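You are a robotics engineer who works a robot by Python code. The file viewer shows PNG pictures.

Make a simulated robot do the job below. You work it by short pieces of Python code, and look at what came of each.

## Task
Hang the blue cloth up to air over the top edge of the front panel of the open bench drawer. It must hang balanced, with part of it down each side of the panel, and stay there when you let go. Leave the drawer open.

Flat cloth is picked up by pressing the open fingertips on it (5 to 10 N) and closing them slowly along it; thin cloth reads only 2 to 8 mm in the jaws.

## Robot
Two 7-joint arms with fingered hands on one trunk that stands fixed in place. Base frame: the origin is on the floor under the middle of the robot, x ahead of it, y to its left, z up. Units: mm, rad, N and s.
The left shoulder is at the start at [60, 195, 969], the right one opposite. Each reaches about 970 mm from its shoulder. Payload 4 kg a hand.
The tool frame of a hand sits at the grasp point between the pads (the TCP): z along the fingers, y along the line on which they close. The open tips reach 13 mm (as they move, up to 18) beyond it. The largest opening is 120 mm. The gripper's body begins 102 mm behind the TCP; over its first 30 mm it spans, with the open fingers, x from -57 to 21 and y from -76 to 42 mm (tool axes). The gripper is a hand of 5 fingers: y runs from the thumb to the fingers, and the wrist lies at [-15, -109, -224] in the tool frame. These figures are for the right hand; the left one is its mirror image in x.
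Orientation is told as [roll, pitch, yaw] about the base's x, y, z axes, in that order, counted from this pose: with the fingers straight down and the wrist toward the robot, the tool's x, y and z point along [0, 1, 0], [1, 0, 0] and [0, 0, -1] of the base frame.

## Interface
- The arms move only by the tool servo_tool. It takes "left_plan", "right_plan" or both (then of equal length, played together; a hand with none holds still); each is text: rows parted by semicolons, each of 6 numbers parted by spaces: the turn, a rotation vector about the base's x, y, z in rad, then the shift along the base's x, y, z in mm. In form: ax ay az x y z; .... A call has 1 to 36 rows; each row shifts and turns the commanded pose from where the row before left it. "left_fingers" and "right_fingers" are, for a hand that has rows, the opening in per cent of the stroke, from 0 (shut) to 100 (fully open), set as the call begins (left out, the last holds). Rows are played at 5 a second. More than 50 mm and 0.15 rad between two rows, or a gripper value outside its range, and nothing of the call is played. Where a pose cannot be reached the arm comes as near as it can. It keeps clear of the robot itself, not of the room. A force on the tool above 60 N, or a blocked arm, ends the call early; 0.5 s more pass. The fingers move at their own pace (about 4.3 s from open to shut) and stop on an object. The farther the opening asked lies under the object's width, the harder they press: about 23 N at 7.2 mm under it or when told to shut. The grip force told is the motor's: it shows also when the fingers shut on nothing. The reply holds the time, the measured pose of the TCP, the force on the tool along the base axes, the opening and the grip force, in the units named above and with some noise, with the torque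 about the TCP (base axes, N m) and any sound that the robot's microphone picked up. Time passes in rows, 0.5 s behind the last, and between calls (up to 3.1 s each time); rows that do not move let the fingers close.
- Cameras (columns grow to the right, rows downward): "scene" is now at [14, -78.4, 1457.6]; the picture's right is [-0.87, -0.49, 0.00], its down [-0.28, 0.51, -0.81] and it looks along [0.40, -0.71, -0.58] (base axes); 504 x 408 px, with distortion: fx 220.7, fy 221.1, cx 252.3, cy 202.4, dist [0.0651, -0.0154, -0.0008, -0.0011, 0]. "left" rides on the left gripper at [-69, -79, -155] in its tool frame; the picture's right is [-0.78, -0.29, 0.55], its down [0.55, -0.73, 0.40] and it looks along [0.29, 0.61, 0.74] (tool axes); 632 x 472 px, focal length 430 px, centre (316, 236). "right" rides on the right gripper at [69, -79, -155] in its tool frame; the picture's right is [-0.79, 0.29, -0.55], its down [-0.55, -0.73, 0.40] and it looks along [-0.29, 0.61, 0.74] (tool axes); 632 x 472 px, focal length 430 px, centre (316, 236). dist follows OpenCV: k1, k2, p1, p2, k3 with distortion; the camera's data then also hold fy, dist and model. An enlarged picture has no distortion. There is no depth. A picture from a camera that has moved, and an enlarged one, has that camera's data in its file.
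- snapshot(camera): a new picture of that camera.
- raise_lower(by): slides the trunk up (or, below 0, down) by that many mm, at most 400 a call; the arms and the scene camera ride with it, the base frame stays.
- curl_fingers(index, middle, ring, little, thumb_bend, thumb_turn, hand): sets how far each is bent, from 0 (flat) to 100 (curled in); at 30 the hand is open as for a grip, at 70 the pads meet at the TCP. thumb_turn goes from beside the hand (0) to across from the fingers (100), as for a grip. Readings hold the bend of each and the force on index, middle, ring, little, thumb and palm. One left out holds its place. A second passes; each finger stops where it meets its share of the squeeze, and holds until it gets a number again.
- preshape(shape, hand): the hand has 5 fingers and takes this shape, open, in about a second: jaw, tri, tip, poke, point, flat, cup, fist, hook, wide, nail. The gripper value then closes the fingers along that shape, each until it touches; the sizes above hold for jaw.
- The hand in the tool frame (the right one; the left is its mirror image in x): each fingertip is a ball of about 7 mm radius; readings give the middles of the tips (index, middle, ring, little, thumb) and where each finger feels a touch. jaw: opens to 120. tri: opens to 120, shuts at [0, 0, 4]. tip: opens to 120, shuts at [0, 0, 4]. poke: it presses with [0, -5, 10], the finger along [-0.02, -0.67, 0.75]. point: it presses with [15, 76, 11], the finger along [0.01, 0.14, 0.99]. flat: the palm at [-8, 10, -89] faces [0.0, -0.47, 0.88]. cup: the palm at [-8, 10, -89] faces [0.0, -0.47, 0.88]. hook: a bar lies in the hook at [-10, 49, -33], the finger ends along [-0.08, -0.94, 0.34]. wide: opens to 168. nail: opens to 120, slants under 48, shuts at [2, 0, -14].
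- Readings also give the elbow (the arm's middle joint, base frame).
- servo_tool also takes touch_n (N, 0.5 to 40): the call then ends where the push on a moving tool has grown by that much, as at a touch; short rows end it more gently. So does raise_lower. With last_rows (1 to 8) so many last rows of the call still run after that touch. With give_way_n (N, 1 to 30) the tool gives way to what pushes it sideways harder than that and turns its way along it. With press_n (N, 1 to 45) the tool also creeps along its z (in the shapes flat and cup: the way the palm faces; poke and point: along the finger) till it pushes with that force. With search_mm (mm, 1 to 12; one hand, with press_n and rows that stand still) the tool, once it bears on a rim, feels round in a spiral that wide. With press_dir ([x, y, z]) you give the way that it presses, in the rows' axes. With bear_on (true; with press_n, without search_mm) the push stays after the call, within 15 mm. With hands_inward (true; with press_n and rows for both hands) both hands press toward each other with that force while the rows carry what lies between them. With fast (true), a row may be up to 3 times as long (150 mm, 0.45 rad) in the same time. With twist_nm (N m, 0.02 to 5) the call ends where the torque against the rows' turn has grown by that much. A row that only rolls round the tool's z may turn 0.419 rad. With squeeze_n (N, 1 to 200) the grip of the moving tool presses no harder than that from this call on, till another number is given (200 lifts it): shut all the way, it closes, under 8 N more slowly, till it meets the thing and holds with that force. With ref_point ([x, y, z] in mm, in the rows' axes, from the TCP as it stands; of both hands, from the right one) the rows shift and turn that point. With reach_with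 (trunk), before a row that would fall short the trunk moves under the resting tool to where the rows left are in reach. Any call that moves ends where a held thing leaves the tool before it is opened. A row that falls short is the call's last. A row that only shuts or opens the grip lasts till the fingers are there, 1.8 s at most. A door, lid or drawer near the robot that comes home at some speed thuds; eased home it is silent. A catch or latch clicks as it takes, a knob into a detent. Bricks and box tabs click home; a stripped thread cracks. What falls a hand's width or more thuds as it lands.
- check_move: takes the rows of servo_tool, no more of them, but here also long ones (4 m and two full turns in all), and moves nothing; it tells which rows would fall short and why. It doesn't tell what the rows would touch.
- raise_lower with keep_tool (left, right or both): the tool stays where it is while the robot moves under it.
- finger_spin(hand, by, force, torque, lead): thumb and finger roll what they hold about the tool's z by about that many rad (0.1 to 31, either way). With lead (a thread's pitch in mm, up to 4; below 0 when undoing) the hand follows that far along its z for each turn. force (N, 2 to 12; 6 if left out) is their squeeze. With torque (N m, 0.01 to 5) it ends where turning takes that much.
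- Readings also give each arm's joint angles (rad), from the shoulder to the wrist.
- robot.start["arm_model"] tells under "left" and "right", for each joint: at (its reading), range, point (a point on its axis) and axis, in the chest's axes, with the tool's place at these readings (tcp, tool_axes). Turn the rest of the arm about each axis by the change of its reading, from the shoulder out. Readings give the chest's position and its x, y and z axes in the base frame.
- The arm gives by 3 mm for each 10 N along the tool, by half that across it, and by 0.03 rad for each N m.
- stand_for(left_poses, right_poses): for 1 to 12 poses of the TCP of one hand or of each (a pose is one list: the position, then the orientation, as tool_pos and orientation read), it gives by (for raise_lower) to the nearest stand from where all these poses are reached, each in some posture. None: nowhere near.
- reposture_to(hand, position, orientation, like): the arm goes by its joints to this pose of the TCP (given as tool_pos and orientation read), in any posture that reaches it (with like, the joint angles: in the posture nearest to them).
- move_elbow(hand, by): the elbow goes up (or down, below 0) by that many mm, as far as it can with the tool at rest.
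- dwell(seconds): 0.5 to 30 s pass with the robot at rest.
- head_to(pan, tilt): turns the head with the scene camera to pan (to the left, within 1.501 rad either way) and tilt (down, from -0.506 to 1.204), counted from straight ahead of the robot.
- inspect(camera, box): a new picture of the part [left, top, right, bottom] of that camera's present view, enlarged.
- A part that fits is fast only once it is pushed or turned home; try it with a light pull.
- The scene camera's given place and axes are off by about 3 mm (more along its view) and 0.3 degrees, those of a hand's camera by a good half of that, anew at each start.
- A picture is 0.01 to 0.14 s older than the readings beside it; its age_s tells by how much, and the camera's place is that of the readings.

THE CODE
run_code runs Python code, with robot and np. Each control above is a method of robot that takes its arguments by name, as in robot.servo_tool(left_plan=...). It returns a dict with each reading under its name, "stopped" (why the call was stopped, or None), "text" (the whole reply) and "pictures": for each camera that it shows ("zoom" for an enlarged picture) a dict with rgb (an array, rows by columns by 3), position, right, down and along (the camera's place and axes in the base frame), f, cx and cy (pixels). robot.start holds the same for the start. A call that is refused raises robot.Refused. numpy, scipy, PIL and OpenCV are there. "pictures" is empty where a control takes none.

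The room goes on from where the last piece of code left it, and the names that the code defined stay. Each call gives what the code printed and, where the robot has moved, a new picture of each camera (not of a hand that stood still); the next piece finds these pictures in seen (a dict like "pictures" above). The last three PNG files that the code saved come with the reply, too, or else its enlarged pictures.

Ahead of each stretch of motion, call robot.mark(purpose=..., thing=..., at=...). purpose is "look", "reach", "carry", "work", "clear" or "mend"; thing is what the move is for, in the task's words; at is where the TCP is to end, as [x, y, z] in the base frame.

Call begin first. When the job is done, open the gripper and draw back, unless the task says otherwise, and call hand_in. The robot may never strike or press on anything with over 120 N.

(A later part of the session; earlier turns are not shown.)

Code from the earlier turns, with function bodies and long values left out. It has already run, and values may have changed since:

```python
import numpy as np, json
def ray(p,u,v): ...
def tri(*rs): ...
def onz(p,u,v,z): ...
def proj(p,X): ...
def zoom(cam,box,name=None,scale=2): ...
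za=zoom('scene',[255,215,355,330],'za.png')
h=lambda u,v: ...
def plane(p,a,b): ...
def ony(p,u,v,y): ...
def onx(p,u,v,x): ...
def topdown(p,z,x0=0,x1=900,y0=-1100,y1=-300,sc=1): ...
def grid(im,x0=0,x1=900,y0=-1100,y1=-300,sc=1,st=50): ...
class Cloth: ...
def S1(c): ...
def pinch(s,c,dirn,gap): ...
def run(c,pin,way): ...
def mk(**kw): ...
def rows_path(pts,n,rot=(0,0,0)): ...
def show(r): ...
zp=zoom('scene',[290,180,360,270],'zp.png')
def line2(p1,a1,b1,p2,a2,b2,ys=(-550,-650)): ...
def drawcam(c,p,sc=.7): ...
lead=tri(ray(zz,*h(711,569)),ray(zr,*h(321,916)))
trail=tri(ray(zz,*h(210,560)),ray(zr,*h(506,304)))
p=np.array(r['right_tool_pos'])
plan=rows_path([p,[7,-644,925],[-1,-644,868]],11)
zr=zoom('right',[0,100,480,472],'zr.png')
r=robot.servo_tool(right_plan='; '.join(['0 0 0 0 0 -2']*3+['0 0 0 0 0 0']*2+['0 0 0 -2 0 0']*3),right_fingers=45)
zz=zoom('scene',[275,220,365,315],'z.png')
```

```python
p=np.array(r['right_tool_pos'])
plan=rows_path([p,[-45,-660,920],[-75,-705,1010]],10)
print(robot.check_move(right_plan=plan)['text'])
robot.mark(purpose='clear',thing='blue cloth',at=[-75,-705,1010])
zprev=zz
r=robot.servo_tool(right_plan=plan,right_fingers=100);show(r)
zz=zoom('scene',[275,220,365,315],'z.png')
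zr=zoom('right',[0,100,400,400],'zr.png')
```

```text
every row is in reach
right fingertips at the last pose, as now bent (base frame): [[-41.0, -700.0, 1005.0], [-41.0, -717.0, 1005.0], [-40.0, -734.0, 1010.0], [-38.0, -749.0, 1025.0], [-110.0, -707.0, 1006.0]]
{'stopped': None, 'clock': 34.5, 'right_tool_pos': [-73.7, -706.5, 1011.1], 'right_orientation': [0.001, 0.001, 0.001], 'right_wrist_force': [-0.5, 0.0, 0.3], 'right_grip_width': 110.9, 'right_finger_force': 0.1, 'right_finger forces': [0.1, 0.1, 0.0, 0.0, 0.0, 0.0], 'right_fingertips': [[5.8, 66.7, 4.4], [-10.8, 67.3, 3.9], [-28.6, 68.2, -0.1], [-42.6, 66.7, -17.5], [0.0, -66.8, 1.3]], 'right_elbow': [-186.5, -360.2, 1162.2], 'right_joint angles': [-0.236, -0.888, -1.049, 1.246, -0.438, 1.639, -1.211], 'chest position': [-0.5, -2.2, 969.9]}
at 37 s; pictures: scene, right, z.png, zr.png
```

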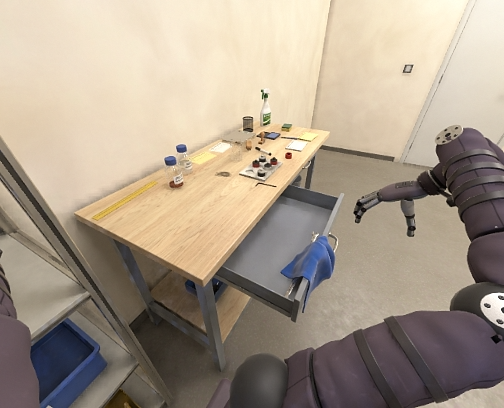

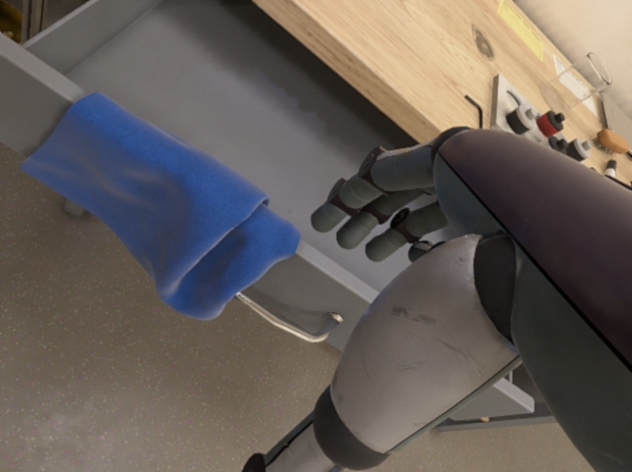

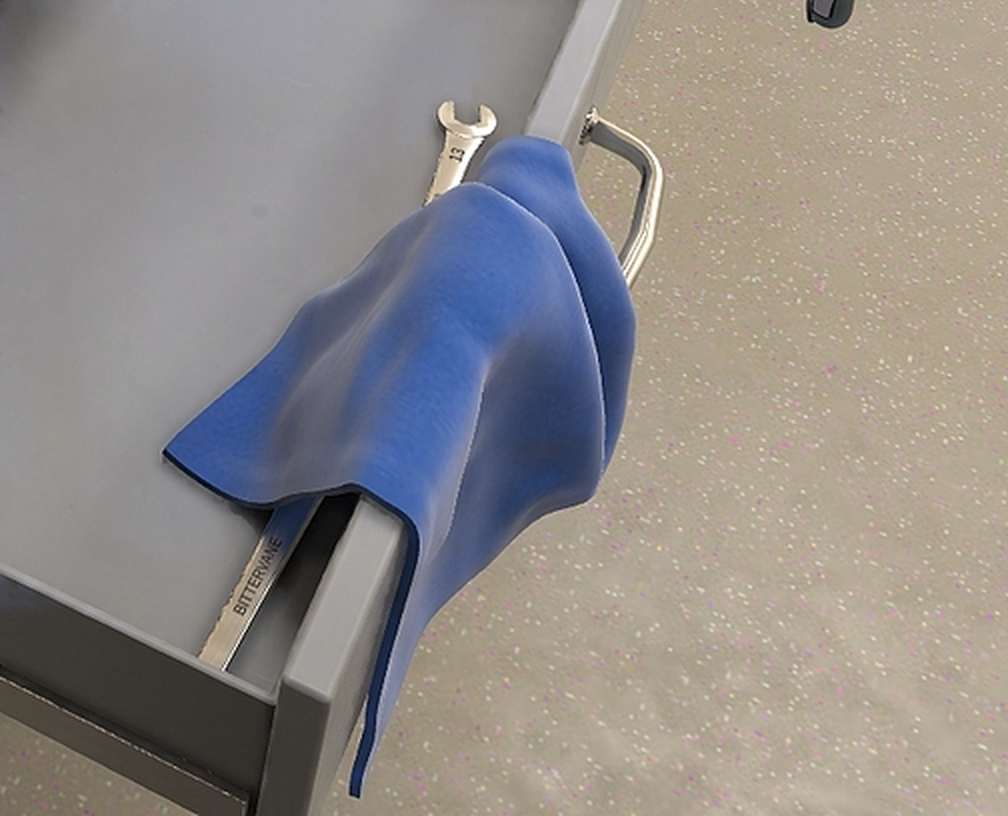

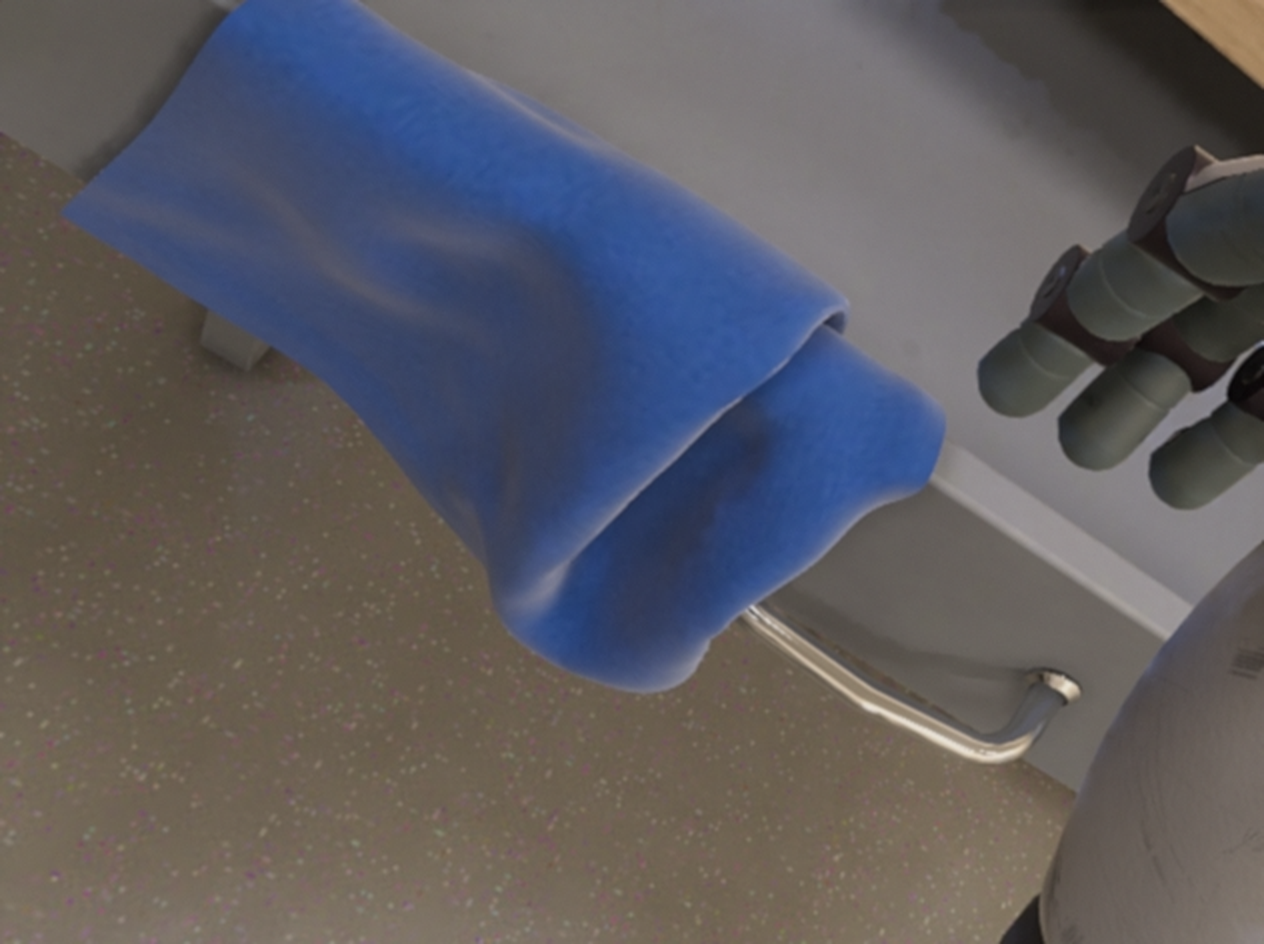

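```python
print('outer near corner',tri(ray(zz,*h(357,796)),ray(zr,*h(62,213))))
print('outer hem middle',tri(ray(zz,*h(592,497)),ray(zr,*h(505,625))))
print('pleat top',tri(ray(zz,*h(472,183)),ray(zr,*h(843,302))))
print('far end',tri(ray(zz,*h(535,138)),ray(zr,*h(942,440))))
print('inner corner',onz(zz,*h(164,453),760))
print('wrench 2 now/start',onz(zz,*h(456,154),765),onz(za,*h(573,162),765))
print('wrench 1 now/start',onz(zz,*h(258,575),765),onz(za,*h(407,512),765))
print('panel now/start',onz(zz,*h(330,700),865),onz(za,*h(469,614),865))
blue=lambda p:(p['rgb'][...,2].astype(int)-p['rgb'][...,0])>25
a,b=blue(zprev),blue(zz)
for m in (a,b):
    q=np.argwhere(m[100:,:250]);print(len(q),q.mean(0))
print(robot.snapshot(camera='scene')['text'][:900])
```

```text
outer near corner (array([  59.45 , -498.245,  740.362]), [0.6366938429309174, 0.6366938429309403])
outer hem middle (array([  14.052, -671.333,  746.302]), [0.754260245729953, 0.754260245729964])
pleat top (array([  94.016, -693.86 ,  875.152]), [0.6986839294782698, 0.6986839294782896])
far end (array([  78.445, -739.523,  869.208]), [1.2259587970396848, 1.2259587970396573])
inner corner [ 180.424 -591.256  760.   ]
wrench 2 now/start [ 122.864 -826.994  765.   ] [ 122.487 -828.174  765.   ]
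wrench 1 now/start [ 122.343 -551.699  765.   ] [ 122.735 -551.355  765.   ]
panel now/start [  69.124 -451.699  865.   ] [  69.114 -452.312  865.   ]
16051 [106.021 193.53 ]
16502 [108.135 193.908]
taken
at 39 s; pictures: none, as the robot has not moved
```

Request:
hand_in()

```text
Handed in.
```

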